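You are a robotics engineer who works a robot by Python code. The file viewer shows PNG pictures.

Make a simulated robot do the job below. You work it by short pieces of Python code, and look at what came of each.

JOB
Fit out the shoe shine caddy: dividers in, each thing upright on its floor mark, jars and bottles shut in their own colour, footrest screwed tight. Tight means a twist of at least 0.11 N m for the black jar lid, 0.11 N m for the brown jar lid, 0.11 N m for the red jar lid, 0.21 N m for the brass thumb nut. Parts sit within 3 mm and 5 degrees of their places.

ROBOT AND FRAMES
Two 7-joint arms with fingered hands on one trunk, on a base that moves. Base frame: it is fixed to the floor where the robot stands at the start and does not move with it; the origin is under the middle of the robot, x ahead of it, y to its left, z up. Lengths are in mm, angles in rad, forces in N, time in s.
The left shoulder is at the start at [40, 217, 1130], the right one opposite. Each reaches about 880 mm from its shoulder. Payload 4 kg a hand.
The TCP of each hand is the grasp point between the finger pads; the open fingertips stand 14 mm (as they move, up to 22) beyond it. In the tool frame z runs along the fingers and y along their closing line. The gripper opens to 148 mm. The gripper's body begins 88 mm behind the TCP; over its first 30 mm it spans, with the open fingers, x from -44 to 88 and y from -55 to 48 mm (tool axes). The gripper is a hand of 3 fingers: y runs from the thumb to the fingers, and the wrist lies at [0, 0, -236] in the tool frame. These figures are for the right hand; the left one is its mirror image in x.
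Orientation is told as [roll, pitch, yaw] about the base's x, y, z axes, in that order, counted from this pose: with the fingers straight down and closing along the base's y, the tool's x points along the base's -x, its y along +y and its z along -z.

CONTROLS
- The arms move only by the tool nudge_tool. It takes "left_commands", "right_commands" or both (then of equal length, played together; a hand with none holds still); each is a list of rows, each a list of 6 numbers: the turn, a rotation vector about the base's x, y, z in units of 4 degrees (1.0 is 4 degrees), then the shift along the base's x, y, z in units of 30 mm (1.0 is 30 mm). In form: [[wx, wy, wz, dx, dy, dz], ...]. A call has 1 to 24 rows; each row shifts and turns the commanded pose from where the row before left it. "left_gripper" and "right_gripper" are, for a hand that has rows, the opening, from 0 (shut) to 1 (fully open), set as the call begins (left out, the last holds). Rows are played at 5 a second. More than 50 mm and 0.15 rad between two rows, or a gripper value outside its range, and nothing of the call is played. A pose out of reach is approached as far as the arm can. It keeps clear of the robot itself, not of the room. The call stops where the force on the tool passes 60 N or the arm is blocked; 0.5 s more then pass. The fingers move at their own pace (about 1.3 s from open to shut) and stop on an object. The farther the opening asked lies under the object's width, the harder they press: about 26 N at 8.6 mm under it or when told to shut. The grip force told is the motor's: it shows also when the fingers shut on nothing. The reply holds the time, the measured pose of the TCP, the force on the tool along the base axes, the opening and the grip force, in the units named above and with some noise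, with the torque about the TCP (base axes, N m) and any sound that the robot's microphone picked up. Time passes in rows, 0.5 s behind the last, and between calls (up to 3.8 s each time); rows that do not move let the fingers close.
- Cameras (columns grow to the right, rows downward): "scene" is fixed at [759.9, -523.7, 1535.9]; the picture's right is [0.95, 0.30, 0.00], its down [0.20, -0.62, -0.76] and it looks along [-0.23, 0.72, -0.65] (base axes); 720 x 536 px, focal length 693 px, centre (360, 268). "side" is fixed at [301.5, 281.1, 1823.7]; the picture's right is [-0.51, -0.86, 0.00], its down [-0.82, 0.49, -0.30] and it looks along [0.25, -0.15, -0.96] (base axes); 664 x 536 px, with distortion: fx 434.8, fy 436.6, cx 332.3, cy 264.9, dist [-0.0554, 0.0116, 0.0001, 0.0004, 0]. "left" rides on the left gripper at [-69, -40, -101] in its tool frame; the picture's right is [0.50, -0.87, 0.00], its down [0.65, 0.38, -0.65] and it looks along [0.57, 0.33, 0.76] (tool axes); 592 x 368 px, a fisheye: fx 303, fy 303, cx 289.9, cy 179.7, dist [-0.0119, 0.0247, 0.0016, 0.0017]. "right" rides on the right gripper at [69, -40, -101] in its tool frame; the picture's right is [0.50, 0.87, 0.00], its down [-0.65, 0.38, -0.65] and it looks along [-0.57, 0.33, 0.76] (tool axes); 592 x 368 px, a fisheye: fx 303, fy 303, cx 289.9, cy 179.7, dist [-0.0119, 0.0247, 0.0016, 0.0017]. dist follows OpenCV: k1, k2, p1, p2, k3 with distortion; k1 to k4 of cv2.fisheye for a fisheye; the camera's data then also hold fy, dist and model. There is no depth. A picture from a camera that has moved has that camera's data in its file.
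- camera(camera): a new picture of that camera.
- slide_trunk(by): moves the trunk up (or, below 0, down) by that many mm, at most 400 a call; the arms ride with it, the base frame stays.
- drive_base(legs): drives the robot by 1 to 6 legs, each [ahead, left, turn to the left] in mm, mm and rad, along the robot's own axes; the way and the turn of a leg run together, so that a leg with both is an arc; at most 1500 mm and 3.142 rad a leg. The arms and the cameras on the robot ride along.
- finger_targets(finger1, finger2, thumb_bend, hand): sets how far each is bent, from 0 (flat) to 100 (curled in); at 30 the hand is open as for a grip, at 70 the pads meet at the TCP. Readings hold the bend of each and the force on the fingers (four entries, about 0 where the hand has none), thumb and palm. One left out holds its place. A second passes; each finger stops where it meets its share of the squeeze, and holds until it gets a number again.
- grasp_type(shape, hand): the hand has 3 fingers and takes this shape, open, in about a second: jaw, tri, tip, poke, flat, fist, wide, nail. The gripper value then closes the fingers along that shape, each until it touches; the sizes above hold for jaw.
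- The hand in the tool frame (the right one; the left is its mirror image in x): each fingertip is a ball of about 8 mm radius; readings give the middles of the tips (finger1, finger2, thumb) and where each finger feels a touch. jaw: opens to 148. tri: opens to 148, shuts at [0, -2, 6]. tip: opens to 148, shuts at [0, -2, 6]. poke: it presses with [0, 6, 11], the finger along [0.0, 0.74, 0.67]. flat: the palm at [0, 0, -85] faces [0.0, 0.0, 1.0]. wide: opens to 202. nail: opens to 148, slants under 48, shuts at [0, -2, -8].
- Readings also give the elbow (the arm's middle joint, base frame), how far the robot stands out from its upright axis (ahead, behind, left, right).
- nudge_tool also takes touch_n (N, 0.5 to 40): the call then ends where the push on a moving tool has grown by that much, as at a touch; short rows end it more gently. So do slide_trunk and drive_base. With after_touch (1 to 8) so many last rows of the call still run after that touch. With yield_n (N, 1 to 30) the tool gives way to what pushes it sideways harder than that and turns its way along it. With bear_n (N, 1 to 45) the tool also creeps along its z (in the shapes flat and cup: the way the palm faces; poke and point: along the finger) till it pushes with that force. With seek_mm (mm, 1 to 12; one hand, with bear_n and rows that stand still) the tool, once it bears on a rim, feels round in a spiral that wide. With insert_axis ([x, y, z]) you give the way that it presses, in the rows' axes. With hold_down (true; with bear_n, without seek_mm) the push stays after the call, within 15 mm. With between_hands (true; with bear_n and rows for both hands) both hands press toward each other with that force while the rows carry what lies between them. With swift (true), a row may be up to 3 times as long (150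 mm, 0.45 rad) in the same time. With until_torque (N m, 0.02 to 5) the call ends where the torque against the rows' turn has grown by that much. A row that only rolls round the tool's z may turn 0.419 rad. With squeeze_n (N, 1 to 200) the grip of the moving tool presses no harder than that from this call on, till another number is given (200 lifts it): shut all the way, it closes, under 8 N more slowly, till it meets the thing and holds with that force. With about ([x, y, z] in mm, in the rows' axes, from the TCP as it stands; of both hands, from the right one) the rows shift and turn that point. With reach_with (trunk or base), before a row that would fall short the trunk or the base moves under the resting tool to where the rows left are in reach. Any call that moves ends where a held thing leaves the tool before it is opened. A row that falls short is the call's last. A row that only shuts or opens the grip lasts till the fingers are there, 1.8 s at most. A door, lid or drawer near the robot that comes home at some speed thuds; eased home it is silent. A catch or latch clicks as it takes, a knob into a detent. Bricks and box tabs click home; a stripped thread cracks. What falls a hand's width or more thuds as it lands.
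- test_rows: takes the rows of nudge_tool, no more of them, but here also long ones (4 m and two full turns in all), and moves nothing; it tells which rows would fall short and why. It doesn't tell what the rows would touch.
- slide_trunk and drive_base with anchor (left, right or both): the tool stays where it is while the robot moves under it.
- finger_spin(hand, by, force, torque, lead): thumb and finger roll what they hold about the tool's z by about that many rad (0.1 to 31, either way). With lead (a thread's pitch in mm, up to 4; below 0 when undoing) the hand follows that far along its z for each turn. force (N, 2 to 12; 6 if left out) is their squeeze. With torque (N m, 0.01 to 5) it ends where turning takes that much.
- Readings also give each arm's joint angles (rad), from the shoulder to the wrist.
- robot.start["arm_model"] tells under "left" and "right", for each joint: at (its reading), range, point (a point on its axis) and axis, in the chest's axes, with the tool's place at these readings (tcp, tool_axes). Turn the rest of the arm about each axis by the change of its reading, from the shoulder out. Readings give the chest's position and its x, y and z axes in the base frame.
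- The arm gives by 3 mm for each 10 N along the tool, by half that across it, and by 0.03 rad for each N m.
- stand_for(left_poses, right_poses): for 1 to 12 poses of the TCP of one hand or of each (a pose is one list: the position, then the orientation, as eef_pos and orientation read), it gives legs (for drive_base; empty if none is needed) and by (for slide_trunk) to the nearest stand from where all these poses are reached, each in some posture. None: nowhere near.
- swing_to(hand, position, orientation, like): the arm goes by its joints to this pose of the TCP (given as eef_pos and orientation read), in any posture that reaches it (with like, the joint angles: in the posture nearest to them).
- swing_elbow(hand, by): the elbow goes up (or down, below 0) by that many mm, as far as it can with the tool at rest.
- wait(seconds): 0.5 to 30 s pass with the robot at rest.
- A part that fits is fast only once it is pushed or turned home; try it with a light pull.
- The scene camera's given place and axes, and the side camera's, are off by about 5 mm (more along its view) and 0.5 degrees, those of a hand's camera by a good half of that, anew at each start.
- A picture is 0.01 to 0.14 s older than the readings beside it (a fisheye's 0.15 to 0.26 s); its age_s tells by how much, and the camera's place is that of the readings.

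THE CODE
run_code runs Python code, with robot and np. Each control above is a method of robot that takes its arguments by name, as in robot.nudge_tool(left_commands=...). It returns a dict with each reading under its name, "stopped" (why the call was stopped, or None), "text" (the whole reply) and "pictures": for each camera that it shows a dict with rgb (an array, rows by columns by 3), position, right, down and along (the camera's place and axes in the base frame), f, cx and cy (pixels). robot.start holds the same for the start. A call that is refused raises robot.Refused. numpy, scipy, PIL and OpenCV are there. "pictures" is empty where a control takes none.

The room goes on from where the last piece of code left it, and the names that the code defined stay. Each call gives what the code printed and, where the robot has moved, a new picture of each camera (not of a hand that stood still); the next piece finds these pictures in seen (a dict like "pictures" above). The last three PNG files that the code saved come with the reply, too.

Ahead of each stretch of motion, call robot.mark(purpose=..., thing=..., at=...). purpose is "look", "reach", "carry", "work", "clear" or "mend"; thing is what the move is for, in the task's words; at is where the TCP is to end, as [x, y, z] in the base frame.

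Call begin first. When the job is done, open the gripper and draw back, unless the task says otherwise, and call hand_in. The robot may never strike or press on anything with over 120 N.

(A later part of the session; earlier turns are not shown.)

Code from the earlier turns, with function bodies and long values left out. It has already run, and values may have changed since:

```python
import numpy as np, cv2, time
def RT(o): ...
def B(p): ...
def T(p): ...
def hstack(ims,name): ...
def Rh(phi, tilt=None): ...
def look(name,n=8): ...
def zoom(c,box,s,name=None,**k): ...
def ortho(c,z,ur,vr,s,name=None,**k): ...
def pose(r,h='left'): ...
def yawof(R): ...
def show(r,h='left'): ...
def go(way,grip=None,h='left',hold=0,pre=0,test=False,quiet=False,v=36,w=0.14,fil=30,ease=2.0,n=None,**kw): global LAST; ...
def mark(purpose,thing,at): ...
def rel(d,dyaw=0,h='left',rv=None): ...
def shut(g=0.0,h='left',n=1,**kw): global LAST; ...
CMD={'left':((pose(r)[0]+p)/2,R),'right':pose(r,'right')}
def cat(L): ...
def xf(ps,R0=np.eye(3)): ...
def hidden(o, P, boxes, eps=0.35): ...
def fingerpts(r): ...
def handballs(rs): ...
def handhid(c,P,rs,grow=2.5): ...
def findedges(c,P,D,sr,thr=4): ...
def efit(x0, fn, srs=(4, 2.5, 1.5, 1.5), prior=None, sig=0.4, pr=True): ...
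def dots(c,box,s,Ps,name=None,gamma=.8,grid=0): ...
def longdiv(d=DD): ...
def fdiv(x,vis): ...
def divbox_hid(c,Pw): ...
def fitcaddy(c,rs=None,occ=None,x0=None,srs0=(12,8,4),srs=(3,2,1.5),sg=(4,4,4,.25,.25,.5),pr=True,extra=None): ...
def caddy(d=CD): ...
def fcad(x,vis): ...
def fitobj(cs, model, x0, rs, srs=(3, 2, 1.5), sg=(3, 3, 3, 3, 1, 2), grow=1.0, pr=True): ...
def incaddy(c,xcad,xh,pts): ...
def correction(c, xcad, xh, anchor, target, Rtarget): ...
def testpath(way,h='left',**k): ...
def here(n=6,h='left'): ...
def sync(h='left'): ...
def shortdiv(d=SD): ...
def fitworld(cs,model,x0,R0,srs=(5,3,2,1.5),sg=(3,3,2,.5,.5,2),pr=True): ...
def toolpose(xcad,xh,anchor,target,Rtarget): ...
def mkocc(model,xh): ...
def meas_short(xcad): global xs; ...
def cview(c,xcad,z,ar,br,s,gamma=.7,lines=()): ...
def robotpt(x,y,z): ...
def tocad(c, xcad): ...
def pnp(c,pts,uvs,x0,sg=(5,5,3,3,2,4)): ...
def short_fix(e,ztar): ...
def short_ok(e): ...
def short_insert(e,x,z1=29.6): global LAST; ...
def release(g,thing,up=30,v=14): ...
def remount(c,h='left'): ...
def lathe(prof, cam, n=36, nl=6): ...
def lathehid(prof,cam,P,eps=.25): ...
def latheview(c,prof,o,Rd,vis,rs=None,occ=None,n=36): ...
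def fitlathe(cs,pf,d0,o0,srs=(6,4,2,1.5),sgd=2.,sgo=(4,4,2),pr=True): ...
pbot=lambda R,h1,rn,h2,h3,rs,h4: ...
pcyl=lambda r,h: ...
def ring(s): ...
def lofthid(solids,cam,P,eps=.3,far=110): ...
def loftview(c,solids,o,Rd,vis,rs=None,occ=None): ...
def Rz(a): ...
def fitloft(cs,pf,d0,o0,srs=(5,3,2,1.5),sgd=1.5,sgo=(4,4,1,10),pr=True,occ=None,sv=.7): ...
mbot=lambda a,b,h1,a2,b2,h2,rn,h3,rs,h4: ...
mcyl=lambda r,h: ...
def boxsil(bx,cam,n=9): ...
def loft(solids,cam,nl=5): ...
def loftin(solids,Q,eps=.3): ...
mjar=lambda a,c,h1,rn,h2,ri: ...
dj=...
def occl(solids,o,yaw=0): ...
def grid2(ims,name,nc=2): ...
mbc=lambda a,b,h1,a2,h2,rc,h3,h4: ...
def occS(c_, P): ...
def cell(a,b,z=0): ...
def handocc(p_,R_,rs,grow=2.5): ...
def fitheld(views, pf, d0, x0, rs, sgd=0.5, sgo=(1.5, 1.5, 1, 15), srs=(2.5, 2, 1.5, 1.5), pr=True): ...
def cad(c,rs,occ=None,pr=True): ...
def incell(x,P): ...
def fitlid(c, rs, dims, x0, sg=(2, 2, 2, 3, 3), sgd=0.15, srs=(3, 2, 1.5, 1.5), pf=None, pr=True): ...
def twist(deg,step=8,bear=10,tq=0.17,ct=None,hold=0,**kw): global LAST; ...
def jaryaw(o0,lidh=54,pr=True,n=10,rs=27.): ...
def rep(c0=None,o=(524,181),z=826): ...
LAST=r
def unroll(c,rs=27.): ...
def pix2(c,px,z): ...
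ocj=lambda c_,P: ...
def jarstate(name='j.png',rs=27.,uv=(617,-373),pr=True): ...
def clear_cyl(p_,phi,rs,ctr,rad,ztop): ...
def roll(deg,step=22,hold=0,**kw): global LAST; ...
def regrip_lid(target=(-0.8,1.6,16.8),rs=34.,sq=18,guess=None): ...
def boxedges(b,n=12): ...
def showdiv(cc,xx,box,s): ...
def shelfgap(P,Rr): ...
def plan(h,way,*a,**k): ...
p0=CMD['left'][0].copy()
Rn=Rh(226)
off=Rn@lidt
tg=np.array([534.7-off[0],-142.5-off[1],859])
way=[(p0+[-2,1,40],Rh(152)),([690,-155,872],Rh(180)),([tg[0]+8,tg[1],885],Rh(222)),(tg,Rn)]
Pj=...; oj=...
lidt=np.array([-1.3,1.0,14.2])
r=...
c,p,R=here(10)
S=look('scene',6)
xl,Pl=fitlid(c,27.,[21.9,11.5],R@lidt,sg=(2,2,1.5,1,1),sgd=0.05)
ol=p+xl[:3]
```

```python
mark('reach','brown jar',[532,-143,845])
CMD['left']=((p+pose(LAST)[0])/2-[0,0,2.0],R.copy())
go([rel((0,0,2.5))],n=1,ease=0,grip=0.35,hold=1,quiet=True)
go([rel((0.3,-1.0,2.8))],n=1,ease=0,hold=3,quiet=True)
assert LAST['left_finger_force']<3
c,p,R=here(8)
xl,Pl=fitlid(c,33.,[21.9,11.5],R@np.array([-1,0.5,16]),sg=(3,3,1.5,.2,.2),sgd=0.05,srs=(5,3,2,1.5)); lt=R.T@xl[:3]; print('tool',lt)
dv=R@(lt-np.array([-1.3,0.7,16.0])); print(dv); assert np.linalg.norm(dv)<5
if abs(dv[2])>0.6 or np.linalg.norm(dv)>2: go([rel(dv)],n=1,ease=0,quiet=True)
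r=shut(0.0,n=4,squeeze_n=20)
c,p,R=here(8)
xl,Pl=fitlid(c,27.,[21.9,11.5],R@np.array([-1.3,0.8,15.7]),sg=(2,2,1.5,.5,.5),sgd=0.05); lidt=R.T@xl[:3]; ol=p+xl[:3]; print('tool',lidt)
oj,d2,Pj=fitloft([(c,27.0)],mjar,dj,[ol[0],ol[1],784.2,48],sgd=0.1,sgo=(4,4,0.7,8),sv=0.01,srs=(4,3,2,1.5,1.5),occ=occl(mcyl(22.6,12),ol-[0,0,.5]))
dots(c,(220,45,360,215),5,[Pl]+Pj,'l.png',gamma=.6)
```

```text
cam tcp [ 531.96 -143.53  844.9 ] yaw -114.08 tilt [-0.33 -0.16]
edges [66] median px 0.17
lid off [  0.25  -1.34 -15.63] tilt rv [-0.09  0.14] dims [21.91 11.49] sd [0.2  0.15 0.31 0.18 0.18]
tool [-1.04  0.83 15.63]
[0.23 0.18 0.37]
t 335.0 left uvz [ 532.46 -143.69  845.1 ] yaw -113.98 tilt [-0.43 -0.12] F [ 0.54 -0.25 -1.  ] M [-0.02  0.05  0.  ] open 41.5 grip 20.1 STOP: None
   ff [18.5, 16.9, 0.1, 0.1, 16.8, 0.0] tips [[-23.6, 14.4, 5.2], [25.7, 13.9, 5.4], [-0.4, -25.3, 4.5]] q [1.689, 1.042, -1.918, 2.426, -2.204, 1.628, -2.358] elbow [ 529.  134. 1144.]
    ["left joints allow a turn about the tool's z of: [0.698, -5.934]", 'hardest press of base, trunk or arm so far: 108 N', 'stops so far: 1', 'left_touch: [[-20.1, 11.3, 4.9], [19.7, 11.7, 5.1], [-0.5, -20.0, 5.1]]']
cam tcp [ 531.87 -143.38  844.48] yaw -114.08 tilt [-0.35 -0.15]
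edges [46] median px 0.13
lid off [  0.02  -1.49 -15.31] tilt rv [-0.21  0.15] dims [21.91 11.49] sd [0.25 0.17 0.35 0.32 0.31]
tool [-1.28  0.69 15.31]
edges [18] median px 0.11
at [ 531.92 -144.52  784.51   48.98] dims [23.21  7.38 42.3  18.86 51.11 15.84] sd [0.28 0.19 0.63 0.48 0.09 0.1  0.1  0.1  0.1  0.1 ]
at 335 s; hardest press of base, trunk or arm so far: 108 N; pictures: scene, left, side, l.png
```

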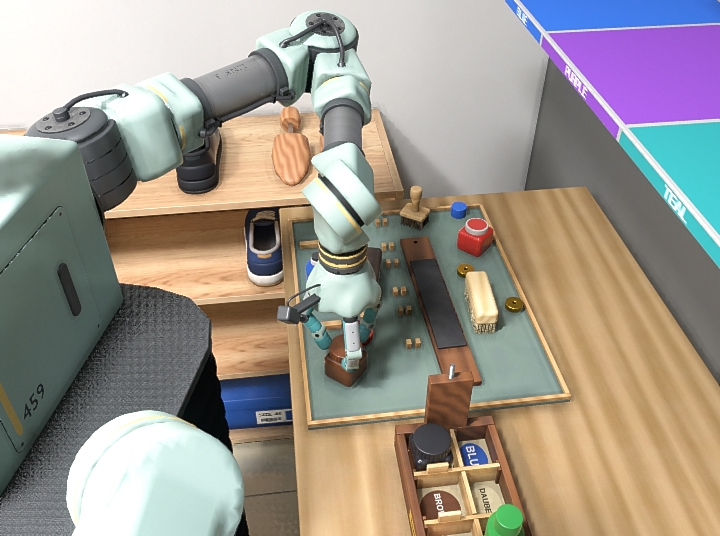

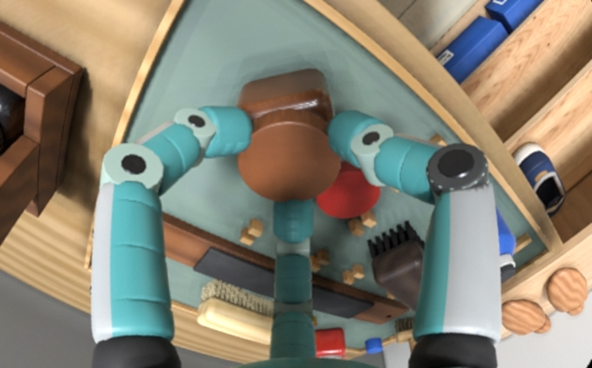

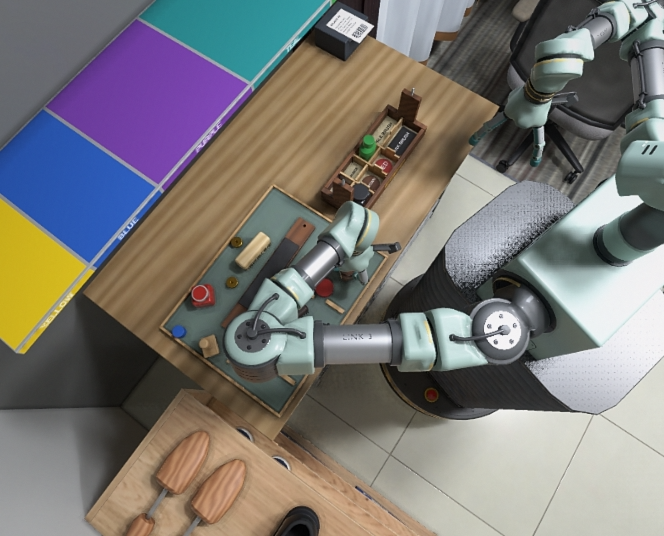

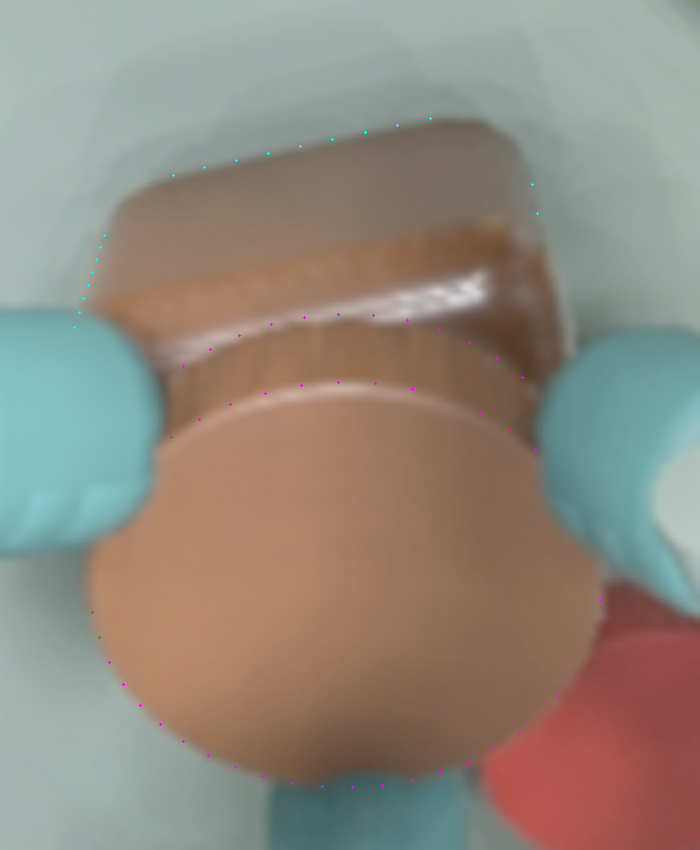

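```python
CMD['left']=((p+pose(LAST)[0])/2,R.copy()); p0=CMD['left'][0].copy()
Rn=Rh(196.5); tg=cell(-24.5,56.7)-Rn@lidt; tg[2]=905
mark('carry','brown jar',tg)
way=[(p0+[0,0,25],Rh(-110)),([535,-160,925],Rh(-50)),([556,-280,948],Rh(70)),([tg[0]-6,tg[1]+2,942],Rh(175)),(tg,Rn)]
testpath(way)
go(way,hold=6,fil=15,v=30,w=0.147)
c,p,R,x,ol=jarstate()
```

```text
13 every row is in reach
t 344.8 left uvz [ 617.81 -372.39  906.1 ] yaw -163.43 tilt [0.24 0.01] F [-0.22 -0.23 -1.7 ] M [0.02 0.   0.01] open 42.2 grip 19.9 STOP: None
   ff [19.1, 16.3, 0.0, 0.0, 17.1, 0.0] tips [[-23.6, 14.4, 5.2], [25.7, 13.9, 5.4], [0.5, -24.5, 4.1]] q [1.391, 0.368, -1.276, 1.763, -2.546, 2.3, 2.67] elbow [ 605.  -98. 1078.]
    ["left joints allow a turn about the tool's z of: [5.934, -0.524]", 'hardest press of base, trunk or arm so far: 108 N', 'stops so far: 1', 'left_touch: [[-19.4, 10.1, 5.3], [19.8, 11.9, 4.4], [-0.8, -19.7, 4.6]]']
cam tcp [ 619.71 -373.32  906.53] yaw -163.53 tilt [0.32 0.  ]
edges [285] median px 0.20
caddy [ 642.5  -431.2   792.85    0.23   -0.03   -0.3 ] sd [0.07 0.06 0.09 0.05 0.07 0.03]
lid tool [-0.62  1.3  16.11] tilt [ 0.87 -0.57] lid in caddy [-23.18  56.72  97.36]
at 345 s; hardest press of base, trunk or arm so far: 108 N; pictures: scene, left, side, j.png
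```

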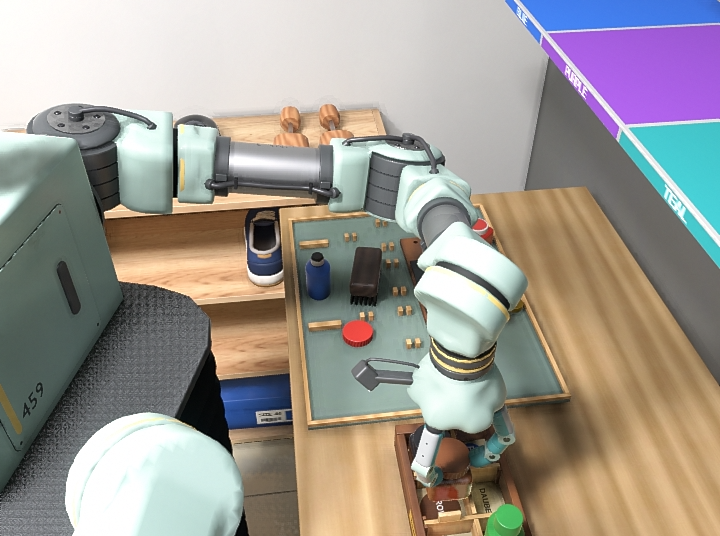

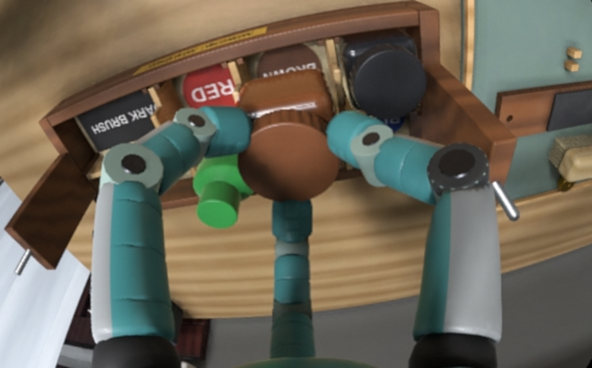

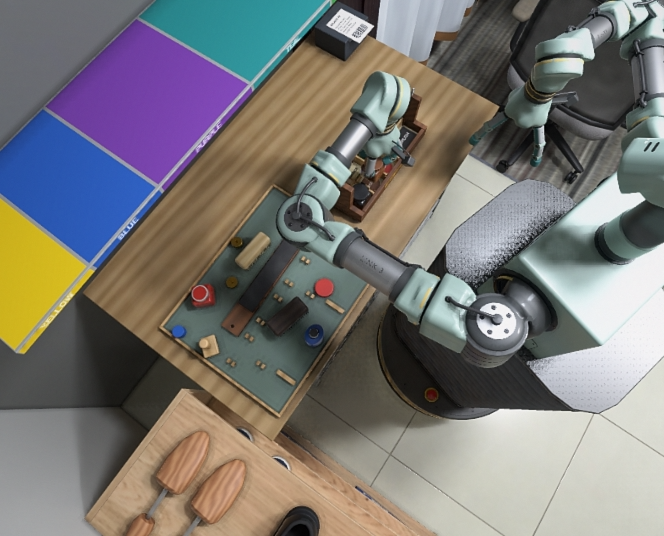

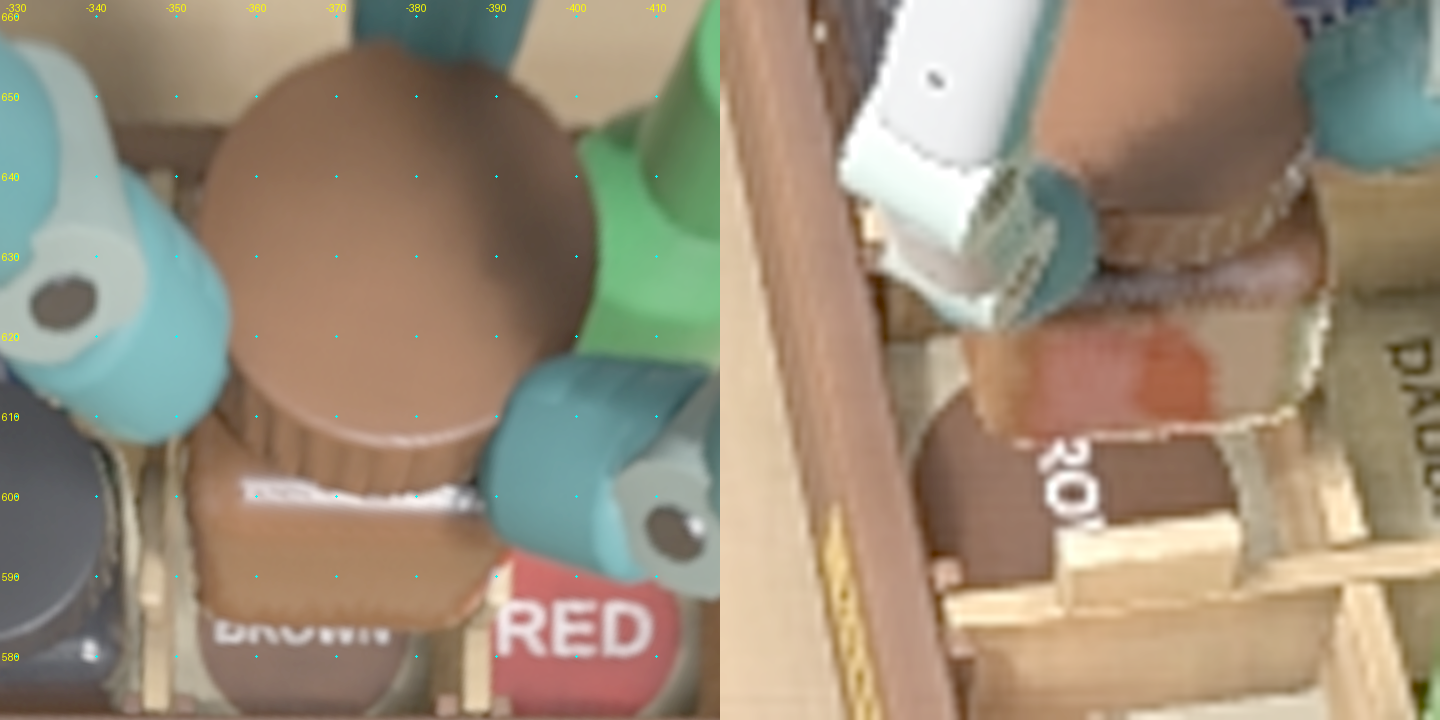

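```python
for zz in (60,62,64,66,68,70):
    print(zz,[round(min(clear_cyl(cell(-24.5,56.7,zz),ph,rs,cell(-24.9,117.3)[:2],22.3,792.2+57.5) for ph in range(0,120,3)),1) for rs in (27,33)], [round(clear_cyl(cell(-24.5,56.7,zz),ph,33,cell(-24.9,117.3)[:2],22.3,792.2+57.5)) for ph in range(0,120,10)])
print(fingerpts(27),fingerpts(33))
```

```text
60 [np.float64(-4.1), np.float64(-7.7)] [21, 15, 8, 2, -4, -7, -8, -7, -4, 2, 8, 15]
62 [np.float64(-2.9), np.float64(-6.6)] [21, 15, 9, 2, -3, -6, -7, -6, -3, 2, 9, 15]
64 [np.float64(-1.5), np.float64(-5.8)] [21, 15, 9, 3, -2, -5, -6, -5, -2, 3, 9, 15]
66 [np.float64(0.1), np.float64(-4.2)] [21, 16, 10, 4, -1, -3, -4, -3, -1, 4, 9, 15]
68 [np.float64(1.5), np.float64(-2.9)] [21, 16, 10, 5, 1, -2, -3, -2, 0, 5, 10, 16]
70 [np.float64(2.9), np.float64(-1.7)] [22, 16, 11, 6, 2, -1, -2, -1, 2, 6, 11, 16]
[[ 38.   -84.  ]
 [ 54.61 -36.54]
 [ 39.93  -5.  ]
 [ 27.     6.65]] [[ 38.   -84.  ]
 [ 56.54 -37.18]
 [ 44.64  -5.  ]
 [ 33.     7.43]]
at 345 s; hardest press of base, trunk or arm so far: 108 N; pictures: none, as the robot has not moved
```

```python
lidt=np.array([-1.0,1.1,16.0])
mark('work','brown jar lid',[617,-373,865])
go([rel((-1.2,-0.4,-6)),rel((-1.2,-0.4,-41))],v=8,ease=1,fil=2,touch_n=4,quiet=True)
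assert not LAST['stopped']
r=twist(138,step=6,bear=0,tq=0.15,hold=1)
c,p,R,x,ol=jarstate()
```

```text
t 352.6 left uvz [ 617.87 -374.62  864.9 ] yaw 58.54 tilt [-0.36 -0.05] F [ 2.46  1.5  -4.7 ] M [ 0.05 -0.02 -0.01] open 41.5 grip 20.2 STOP: None
   ff [19.1, 14.5, 0.0, 0.0, 16.3, 0.0] tips [[-24.3, 13.0, 5.9], [25.7, 13.9, 5.4], [0.2, -25.1, 4.8]] q [1.569, 0.386, -1.665, 1.745, -2.138, 1.777, 0.562] elbow [ 609.  -94. 1127.]
    ["left joints allow a turn about the tool's z of: [3.665, -2.967]", 'hardest press of base, trunk or arm so far: 108 N', 'stops so far: 1', 'left_touch: [[-19.8, 11.0, 4.1], [20.4, 12.2, 4.2], [0.0, -20.6, 4.5]]']
cam tcp [ 616.71 -375.37  864.89] yaw 58.51 tilt [-0.44 -0.07]
edges [243] median px 0.37
caddy [ 641.19 -430.44  792.92   -0.08    0.1    -0.38] sd [0.05 0.07 0.08 0.05 0.06 0.03]
lid tool [-1.62  0.44 14.95] tilt [ 1.16 -1.64] lid in caddy [-24.59  56.43  57.05]
at 353 s; hardest press of base, trunk or arm so far: 108 N; pictures: scene, left, side, j.png
```

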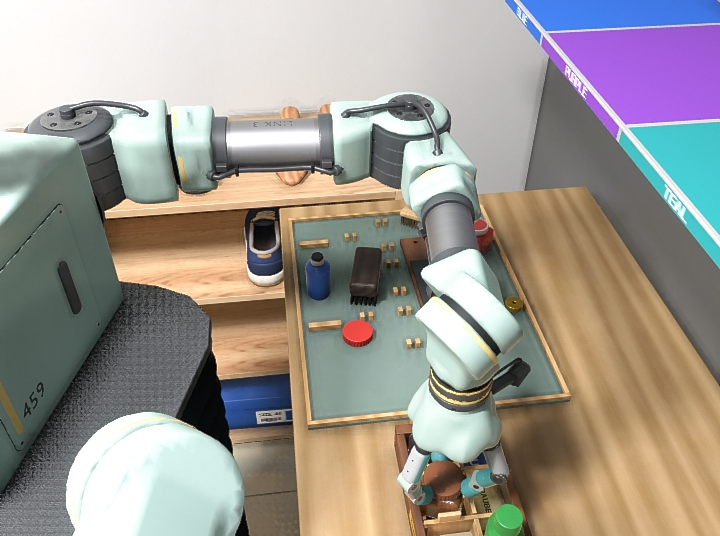

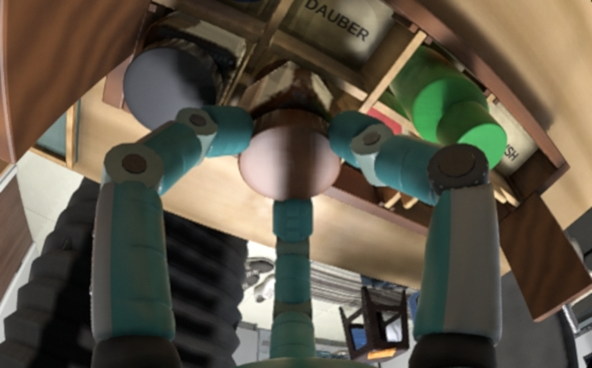

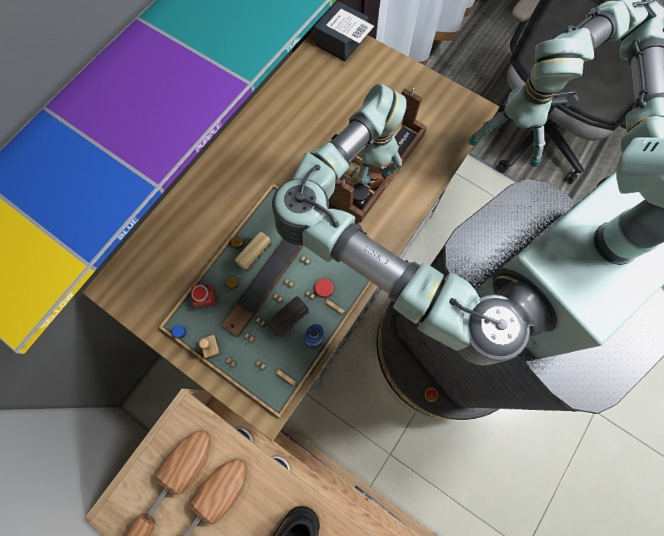

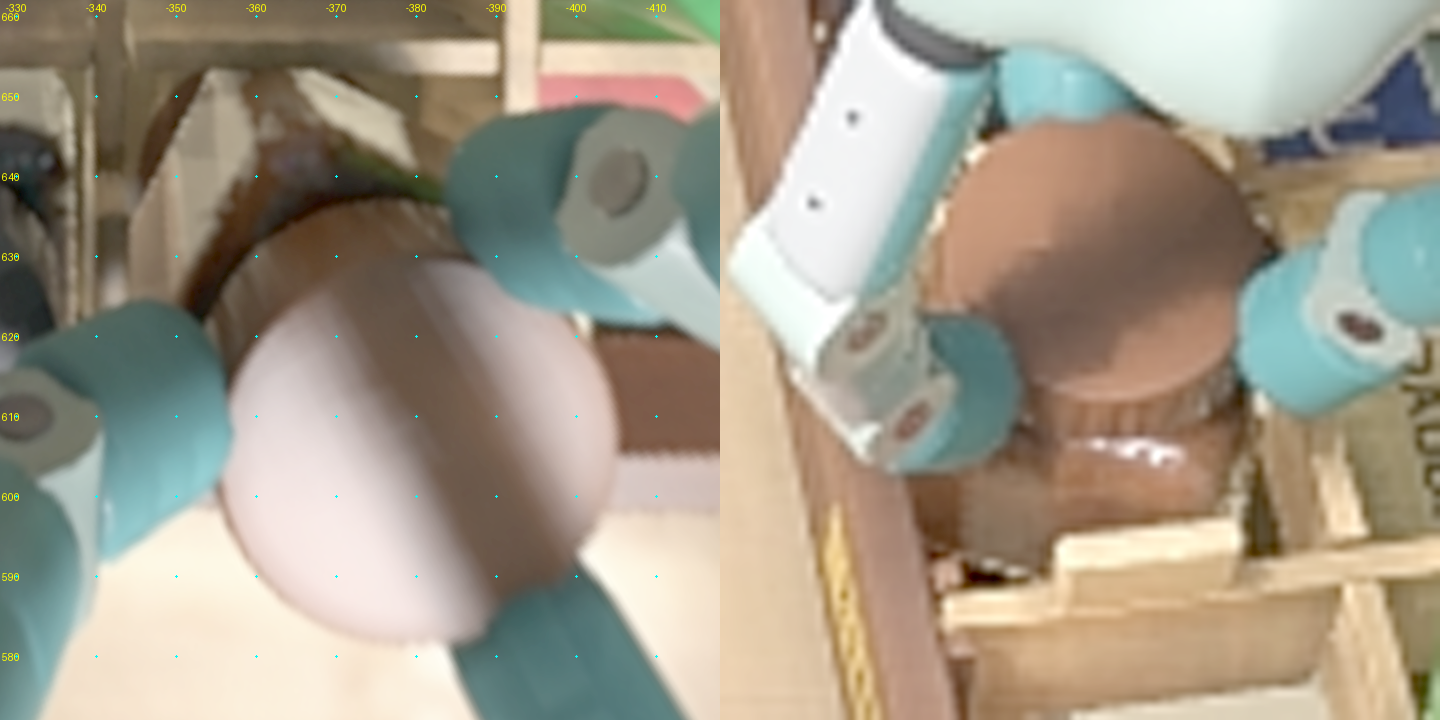

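```python
def twist(deg,step=8,bear=10,tq=0.17,ct=None,hold=0,dz=0,shift=(0,0),**kw):
    global LAST
    n=int(np.ceil(abs(deg)/step)); p_,R_=pose(LAST); ab=B(R_@np.r_[(lidt if ct is None else ct)[:2],0])
    rows=[[0,0,float(-deg/n/4),0,0,float(dz/n/30)] for i in range(n)]+[[0.]*6]*hold
    s_=B(np.r_[shift,0][:3] if len(shift)==2 else np.array(shift,float))/30
    for j in range(3): rows[0][3+j]+=float(s_[j])
    a=dict(left_commands=rows,about=[float(x) for x in ab])
    if bear: a['bear_n']=bear
    if tq: a['until_torque']=tq
    r=robot.nudge_tool(**a,**kw); LAST=r; CMD['left']=pose(r); show(r); return r
_show0=show
def show(r,h='left'):
    p,R=pose(r,h)
    print('t',r['time'],'uvz',p,'yaw %.2f'%yawof(R),'tilt',np.degrees(R[:2,2]),'F',T(r[h+'_ft_force']),'M',T(r[h+'_wrist_torque']),'open',r[h+'_gripper_width'],'grip',r[h+'_finger_force'],'STOP:' ,r['stopped'])
    print('   ff',r[h+'_finger forces'],'tips',r[h+'_fingertips'],'q',r[h+'_joint angles'],'elbow',T(r[h+'_elbow']).round())
    ex=[l for l in r['text'].split('\n') if not l.startswith(('left_','right_','time','trunk travel','robot x','stands out','chest','stopped in','hardest press of base, trunk or arm so far: 108','stops so far: 1'))]
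    ex+=[l for l in r['text'].split('\n') if l.startswith(h+'_') and ('touch' in l or 'feel' in l)]
    if ex: print('   ',ex)
lidt=np.array([-1.3,0.8,15.2])
r=twist(132,step=6,bear=0,tq=0.16,hold=1,dz=-0.9,shift=(0.5,0.4,-0.9))
c,p,R,x,ol=jarstate()
```

```text
t 357.9 uvz [ 616.63 -373.72  864.2 ] yaw -72.67 tilt [-0.21  0.48] F [ 1.38  0.35 -2.3 ] M [ 0.03 -0.03  0.17] open 40.9 grip 19.9 STOP: stopped in row 23 (left hand): the torque grew by the amount asked; the commanded pose is now the measured one
   ff [18.8, 17.0, 0.1, 0.1, 16.8, 0.1] tips [[-22.7, 15.5, 5.1], [25.9, 12.9, 5.3], [0.2, -25.1, 4.8]] q [1.745, 0.349, -1.911, 1.752, -1.897, 1.515, -1.623] elbow [ 608. -106. 1182.]
    ["left joints allow a turn about the tool's z of: [1.396, -5.236]", 'left_touch: [[-19.8, 12.4, 6.8], [21.1, 11.6, 4.7], [0.1, -20.2, 5.2]]']
cam tcp [ 615.83 -374.53  863.72] yaw -72.75 tilt [-0.18  0.42]
edges [178] median px 0.28
caddy [ 640.93 -432.19  792.78   -0.3     0.06   -0.32] sd [0.08 0.09 0.17 0.06 0.09 0.05]
lid tool [-0.56  1.14 15.17] tilt [-1.77  0.07] lid in caddy [-24.27  57.15  56.04]
at 358 s; hardest press of base, trunk or arm so far: 108 N; pictures: scene, left, side, j.png
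```

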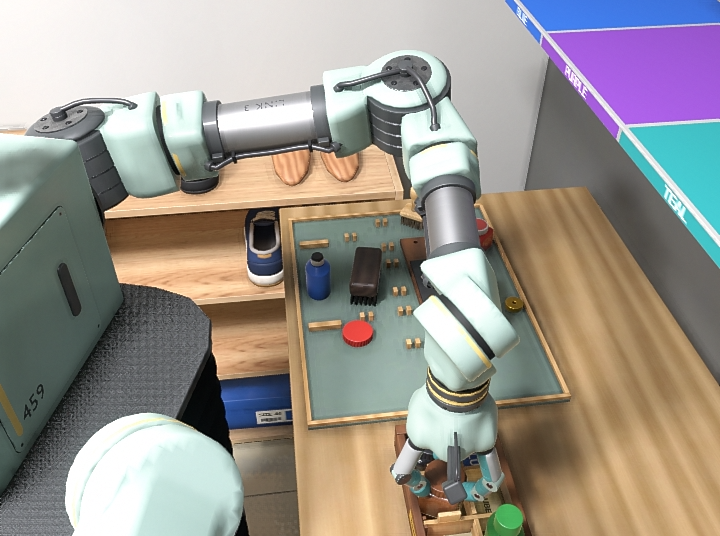

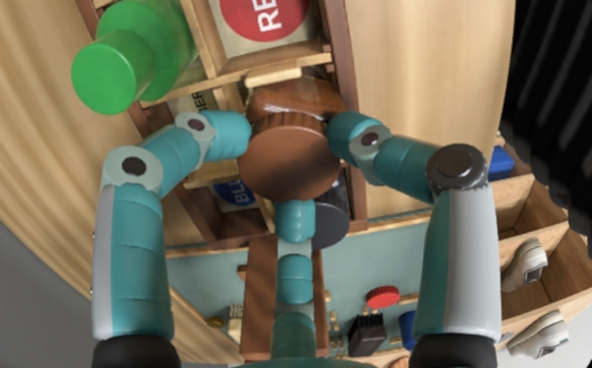

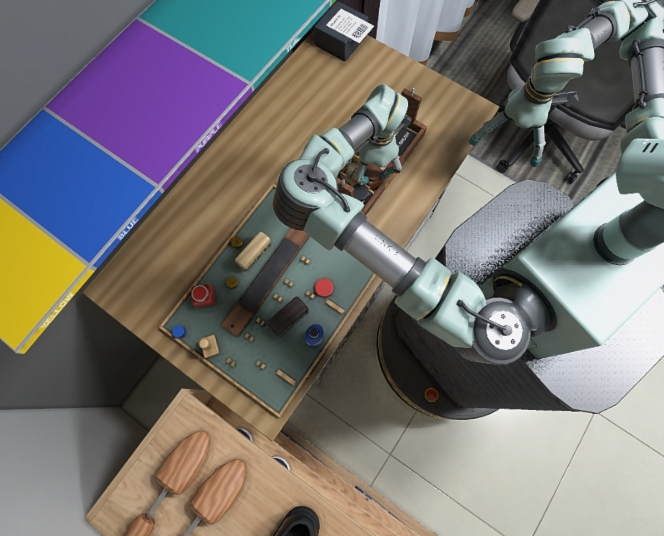

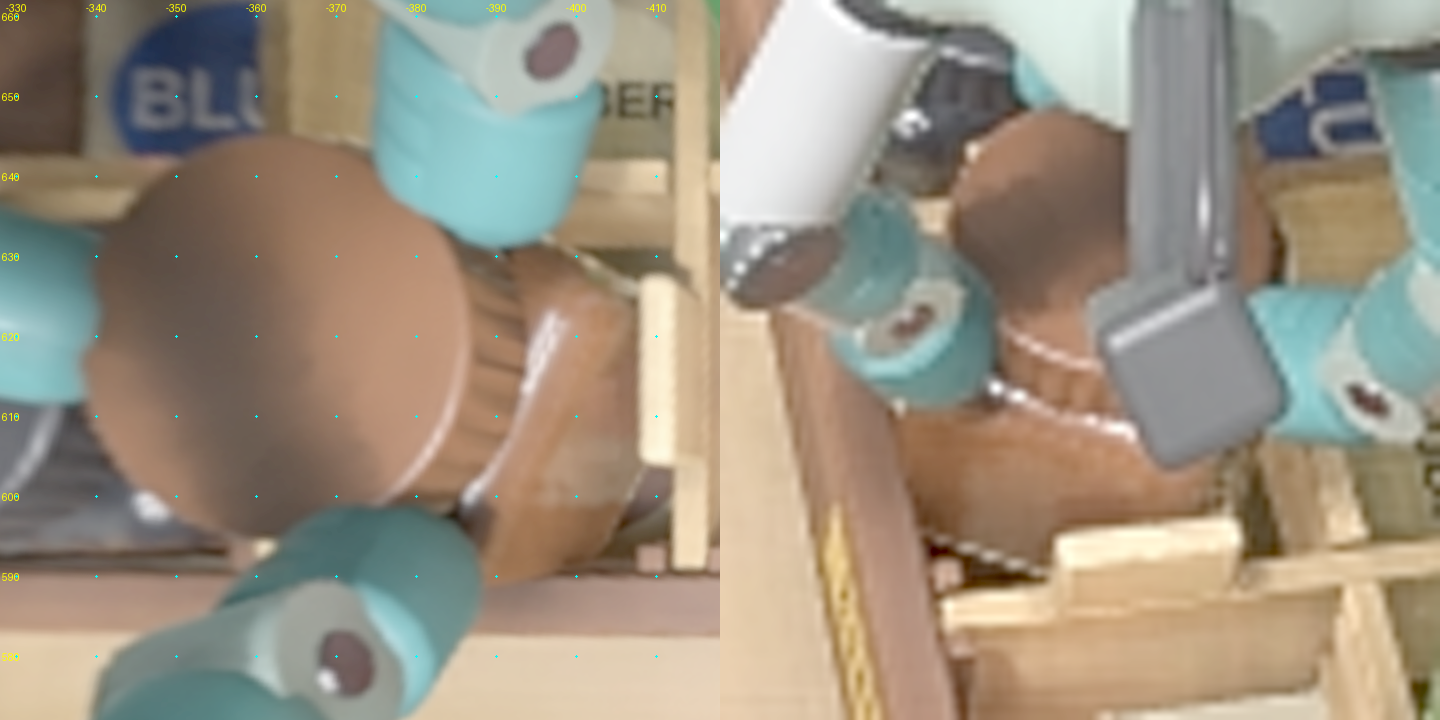

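```python
mark('carry','brown jar',[617,-373,853])
r=twist(-4,step=2,bear=0,tq=0)
r=twist(-20,step=5,bear=0,tq=0.10)
assert not r['stopped']
p0,R0=CMD['left']; lc=p0+R0@np.r_[lidt[:2],0]; ph=yawof(R0)
def at(phi,z,c_=None): 
    c_=lc if c_ is None else c_
    return (np.r_[(c_-Rh(phi)@np.r_[lidt[:2],0])[:2],z],Rh(phi))
go([at(ph+5,p0[2]+20),at(ph+8,p0[2]+41)],v=10,ease=1,fil=0,quiet=True); print(LAST['left_finger forces'],T(LAST['left_ft_force']))
go([at(a,p0[2]+42) for a in (0,45,90,136)],w=0.147,fil=0,hold=6)
c,p,R,x,ol=jarstate()
oj,d2,Pj=fitloft([(c,27.0)],mjar,dj,[ol[0],ol[1],ol[2]-44,0],sgd=0.1,sgo=(2,2,1,8),sv=0.01,srs=(4,3,2,1.5,1.5),occ=occl(mcyl(22.6,12),ol-[0,0,.5]))
dots(c,(220,45,360,215),5,Pj,'l.png',gamma=.6); print(incell(x,oj))
```

```text
t 358.9 uvz [ 616.5  -373.54  864.2 ] yaw -68.95 tilt [-0.25  0.33] F [ 0.4   0.15 -1.8 ] M [0.06 0.01 0.08] open 40.9 grip 20.0 STOP: None
   ff [19.4, 15.2, 0.0, 0.0, 16.6, 0.1] tips [[-24.1, 13.8, 5.7], [24.0, 15.0, 5.3], [0.2, -25.1, 4.8]] q [1.74, 0.353, -1.904, 1.752, -1.901, 1.52, -1.56] elbow [ 606. -105. 1180.]
    ["left joints allow a turn about the tool's z of: [1.396, -5.061]", 'left_touch: [[-20.4, 10.8, 4.7], [19.4, 13.2, 5.0], [0.2, -20.6, 4.7]]']
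t 360.3 uvz [ 615.12 -372.46  864.4 ] yaw -48.72 tilt [-0.05  0.41] F [-0.57 -0.28 -1.  ] M [0.   0.03 0.03] open 41.2 grip 20.0 STOP: None
   ff [19.9, 16.6, 0.0, 0.0, 18.7, 0.0] tips [[-25.7, 14.2, 4.7], [24.0, 15.0, 5.3], [0.2, -25.1, 4.8]] q [1.723, 0.358, -1.876, 1.758, -1.932, 1.553, -1.213] elbow [ 606. -104. 1176.]
    ["left joints allow a turn about the tool's z of: [1.745, -4.712]", 'left_touch: [[-20.9, 11.3, 4.7], [19.7, 13.3, 5.2], [-1.9, -21.0, 4.9]]']
[19.0, 17.0, 0.0, 0.1, 17.6, 0.1] [-0.57 -0.51 -1.6 ]
t 369.1 uvz [ 617.41 -374.19  905.2 ] yaw 135.83 tilt [-0.17  0.24] F [ 0.63 -0.07 -0.6 ] M [-0.01 -0.02 -0.05] open 41.3 grip 19.7 STOP: None
   ff [19.5, 16.7, 0.0, 0.1, 16.8, 0.0] tips [[-24.3, 14.5, 4.6], [25.2, 14.9, 5.4], [0.0, -23.8, 4.3]] q [1.55, 0.386, -1.504, 1.749, -2.246, 2.005, 1.799] elbow [ 610.  -94. 1126.]
    ["left joints allow a turn about the tool's z of: [4.887, -1.571]", 'left_touch: [[-20.1, 12.4, 4.9], [19.9, 13.0, 5.1], [-0.4, -20.9, 5.3]]']
cam tcp [ 618.79 -374.76  905.87] yaw 135.88 tilt [0.01 0.4 ]
edges [265] median px 0.24
caddy [ 641.85 -429.78  792.78    0.29   -0.29   -0.35] sd [0.06 0.11 0.13 0.06 0.09 0.03]
lid tool [-1.91  1.2  14.13] tilt [3.13 1.34] lid in caddy [-25.1   55.94  98.81]
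edges [24] median px 0.29
at [ 615.83 -373.56  846.83   -1.97] dims [23.11  7.39 42.3  18.86 51.11 15.84] sd [0.12 0.31 0.72 0.56 0.09 0.1  0.1  0.1  0.1  0.1 ]
[-26.1   56.33  53.9 ]
at 369 s; hardest press of base, trunk or arm so far: 108 N; pictures: scene, left, side, j.png, l.png
```

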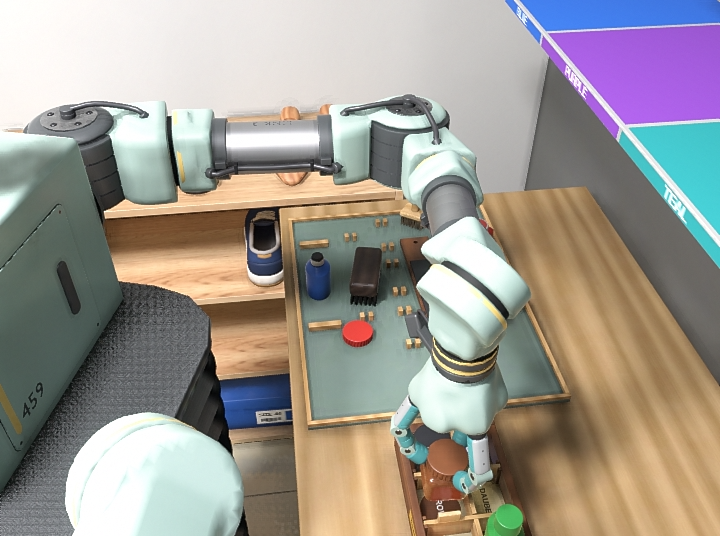

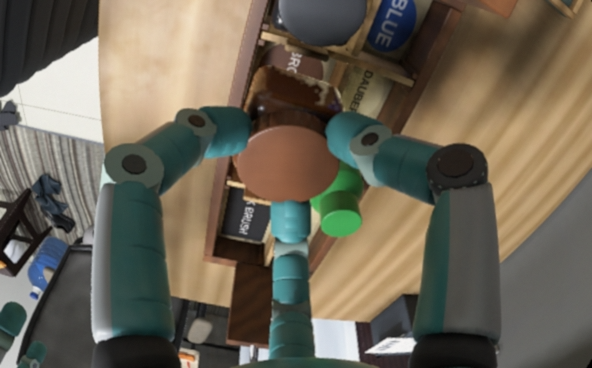

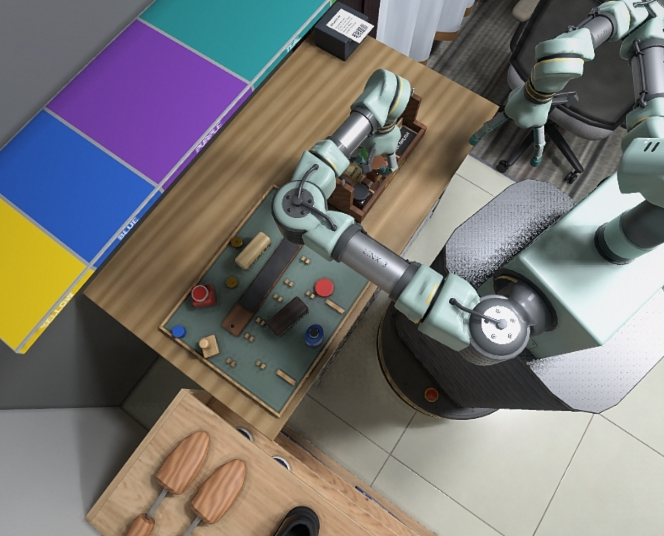

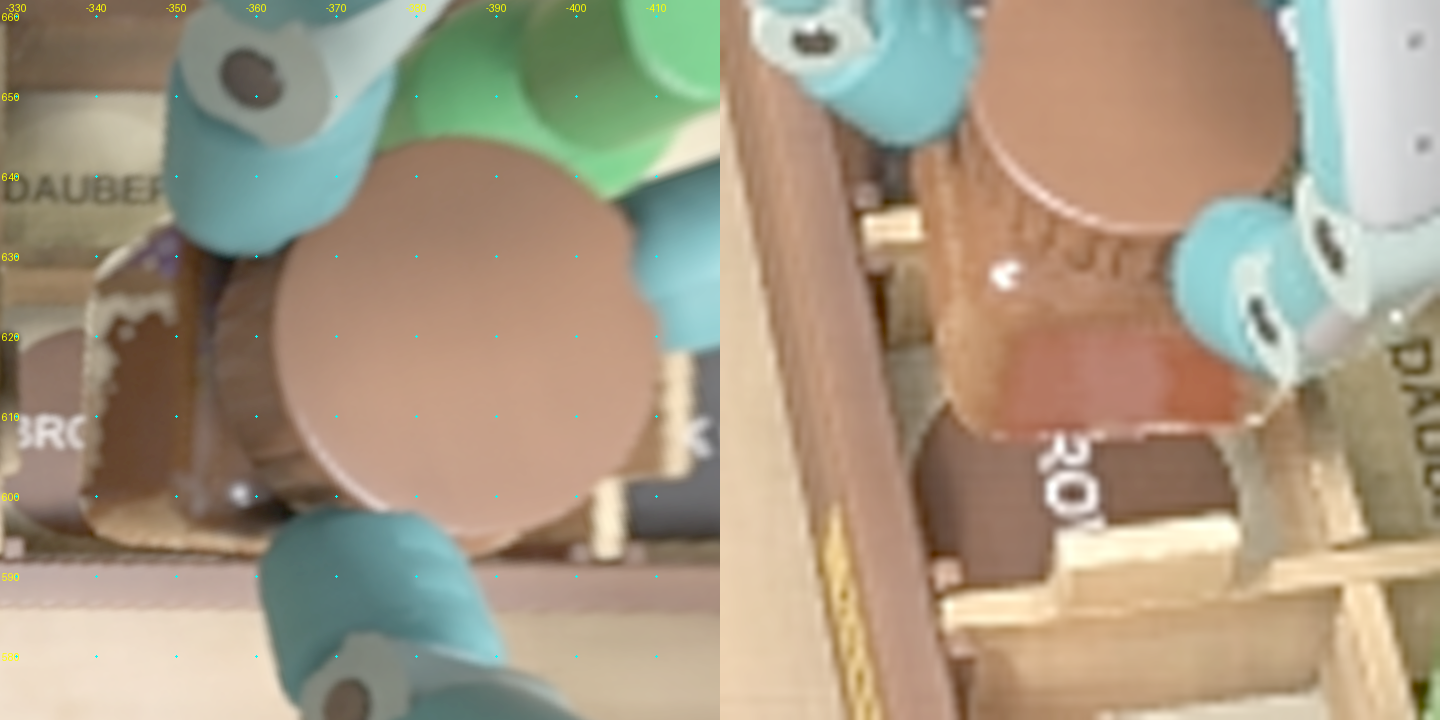

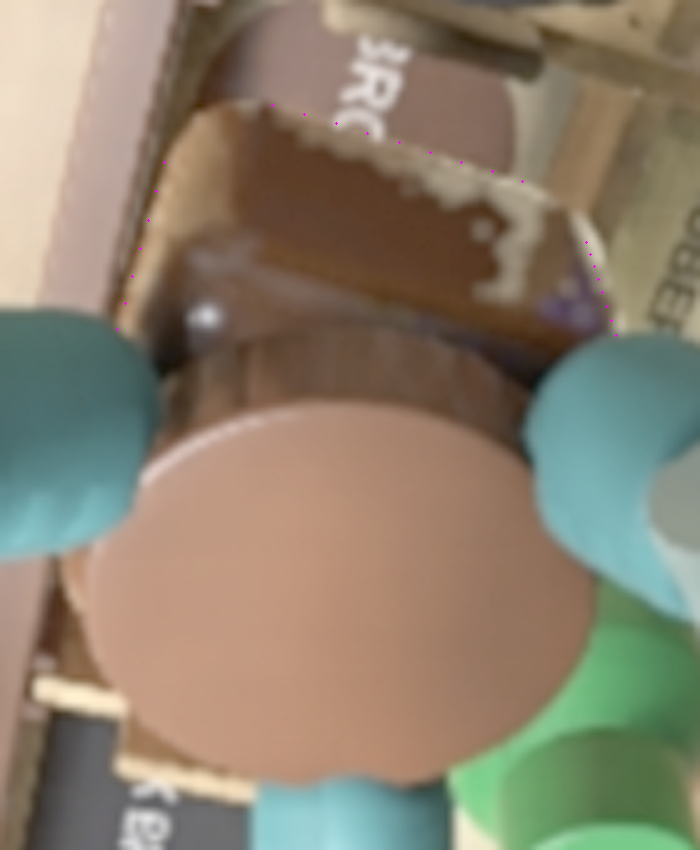

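```python
lidt=np.array([-1.7,1.2,14.4])
t1=rel((0.4,0.7,-6),1.5,rv=(-1.5,-1.2,0)); t2=(t1[0]-[0,0,40],t1[1])
go([t1,t2],v=8,ease=1,fil=2,touch_n=4,quiet=True)
if not LAST['stopped']: go([rel((0,0,-12))],v=2.5,ease=0,touch_n=2.5)
c,p,R,x,ol=jarstate(); print('tcp',incell(x,p))
```

```text
t 373.4 uvz [ 619.02 -374.05  850.9 ] yaw 137.49 tilt [ 1.15 -1.37] F [-0.01  0.22 -1.  ] M [ 0.01 -0.    0.03] open 41.4 grip 19.7 STOP: stopped in row 5 (left hand): the force on the tool changed by as much as was asked; the commanded pose now lies on the row's line, as far along as the tool got
   ff [19.7, 17.4, 0.1, 0.1, 17.5, 0.0] tips [[-24.3, 14.5, 4.6], [25.2, 14.9, 5.4], [-0.3, -25.3, 4.6]] q [1.436, 0.407, -1.52, 1.778, -2.335, 1.911, 1.881] elbow [ 607.  -90. 1088.]
    ["left joints allow a turn about the tool's z of: [5.061, -1.396]", 'left_touch: [[-20.1, 12.4, 4.9], [20.7, 13.1, 5.7], [-0.3, -21.0, 5.4]]']
cam tcp [ 619.26 -374.19  850.23] yaw 137.48 tilt [ 1.2  -1.26]
edges [263] median px 0.24
caddy [ 642.24 -430.96  790.91    0.36   -0.11   -0.37] sd [0.05 0.06 0.08 0.05 0.1  0.03]
lid tool [-2.26  0.85 13.45] tilt [1.19 0.04] lid in caddy [-25.21  57.49  45.51]
tcp [-23.22  56.99  59.01]
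at 373 s; hardest press of base, trunk or arm so far: 108 N; pictures: scene, left, side, j.png
```

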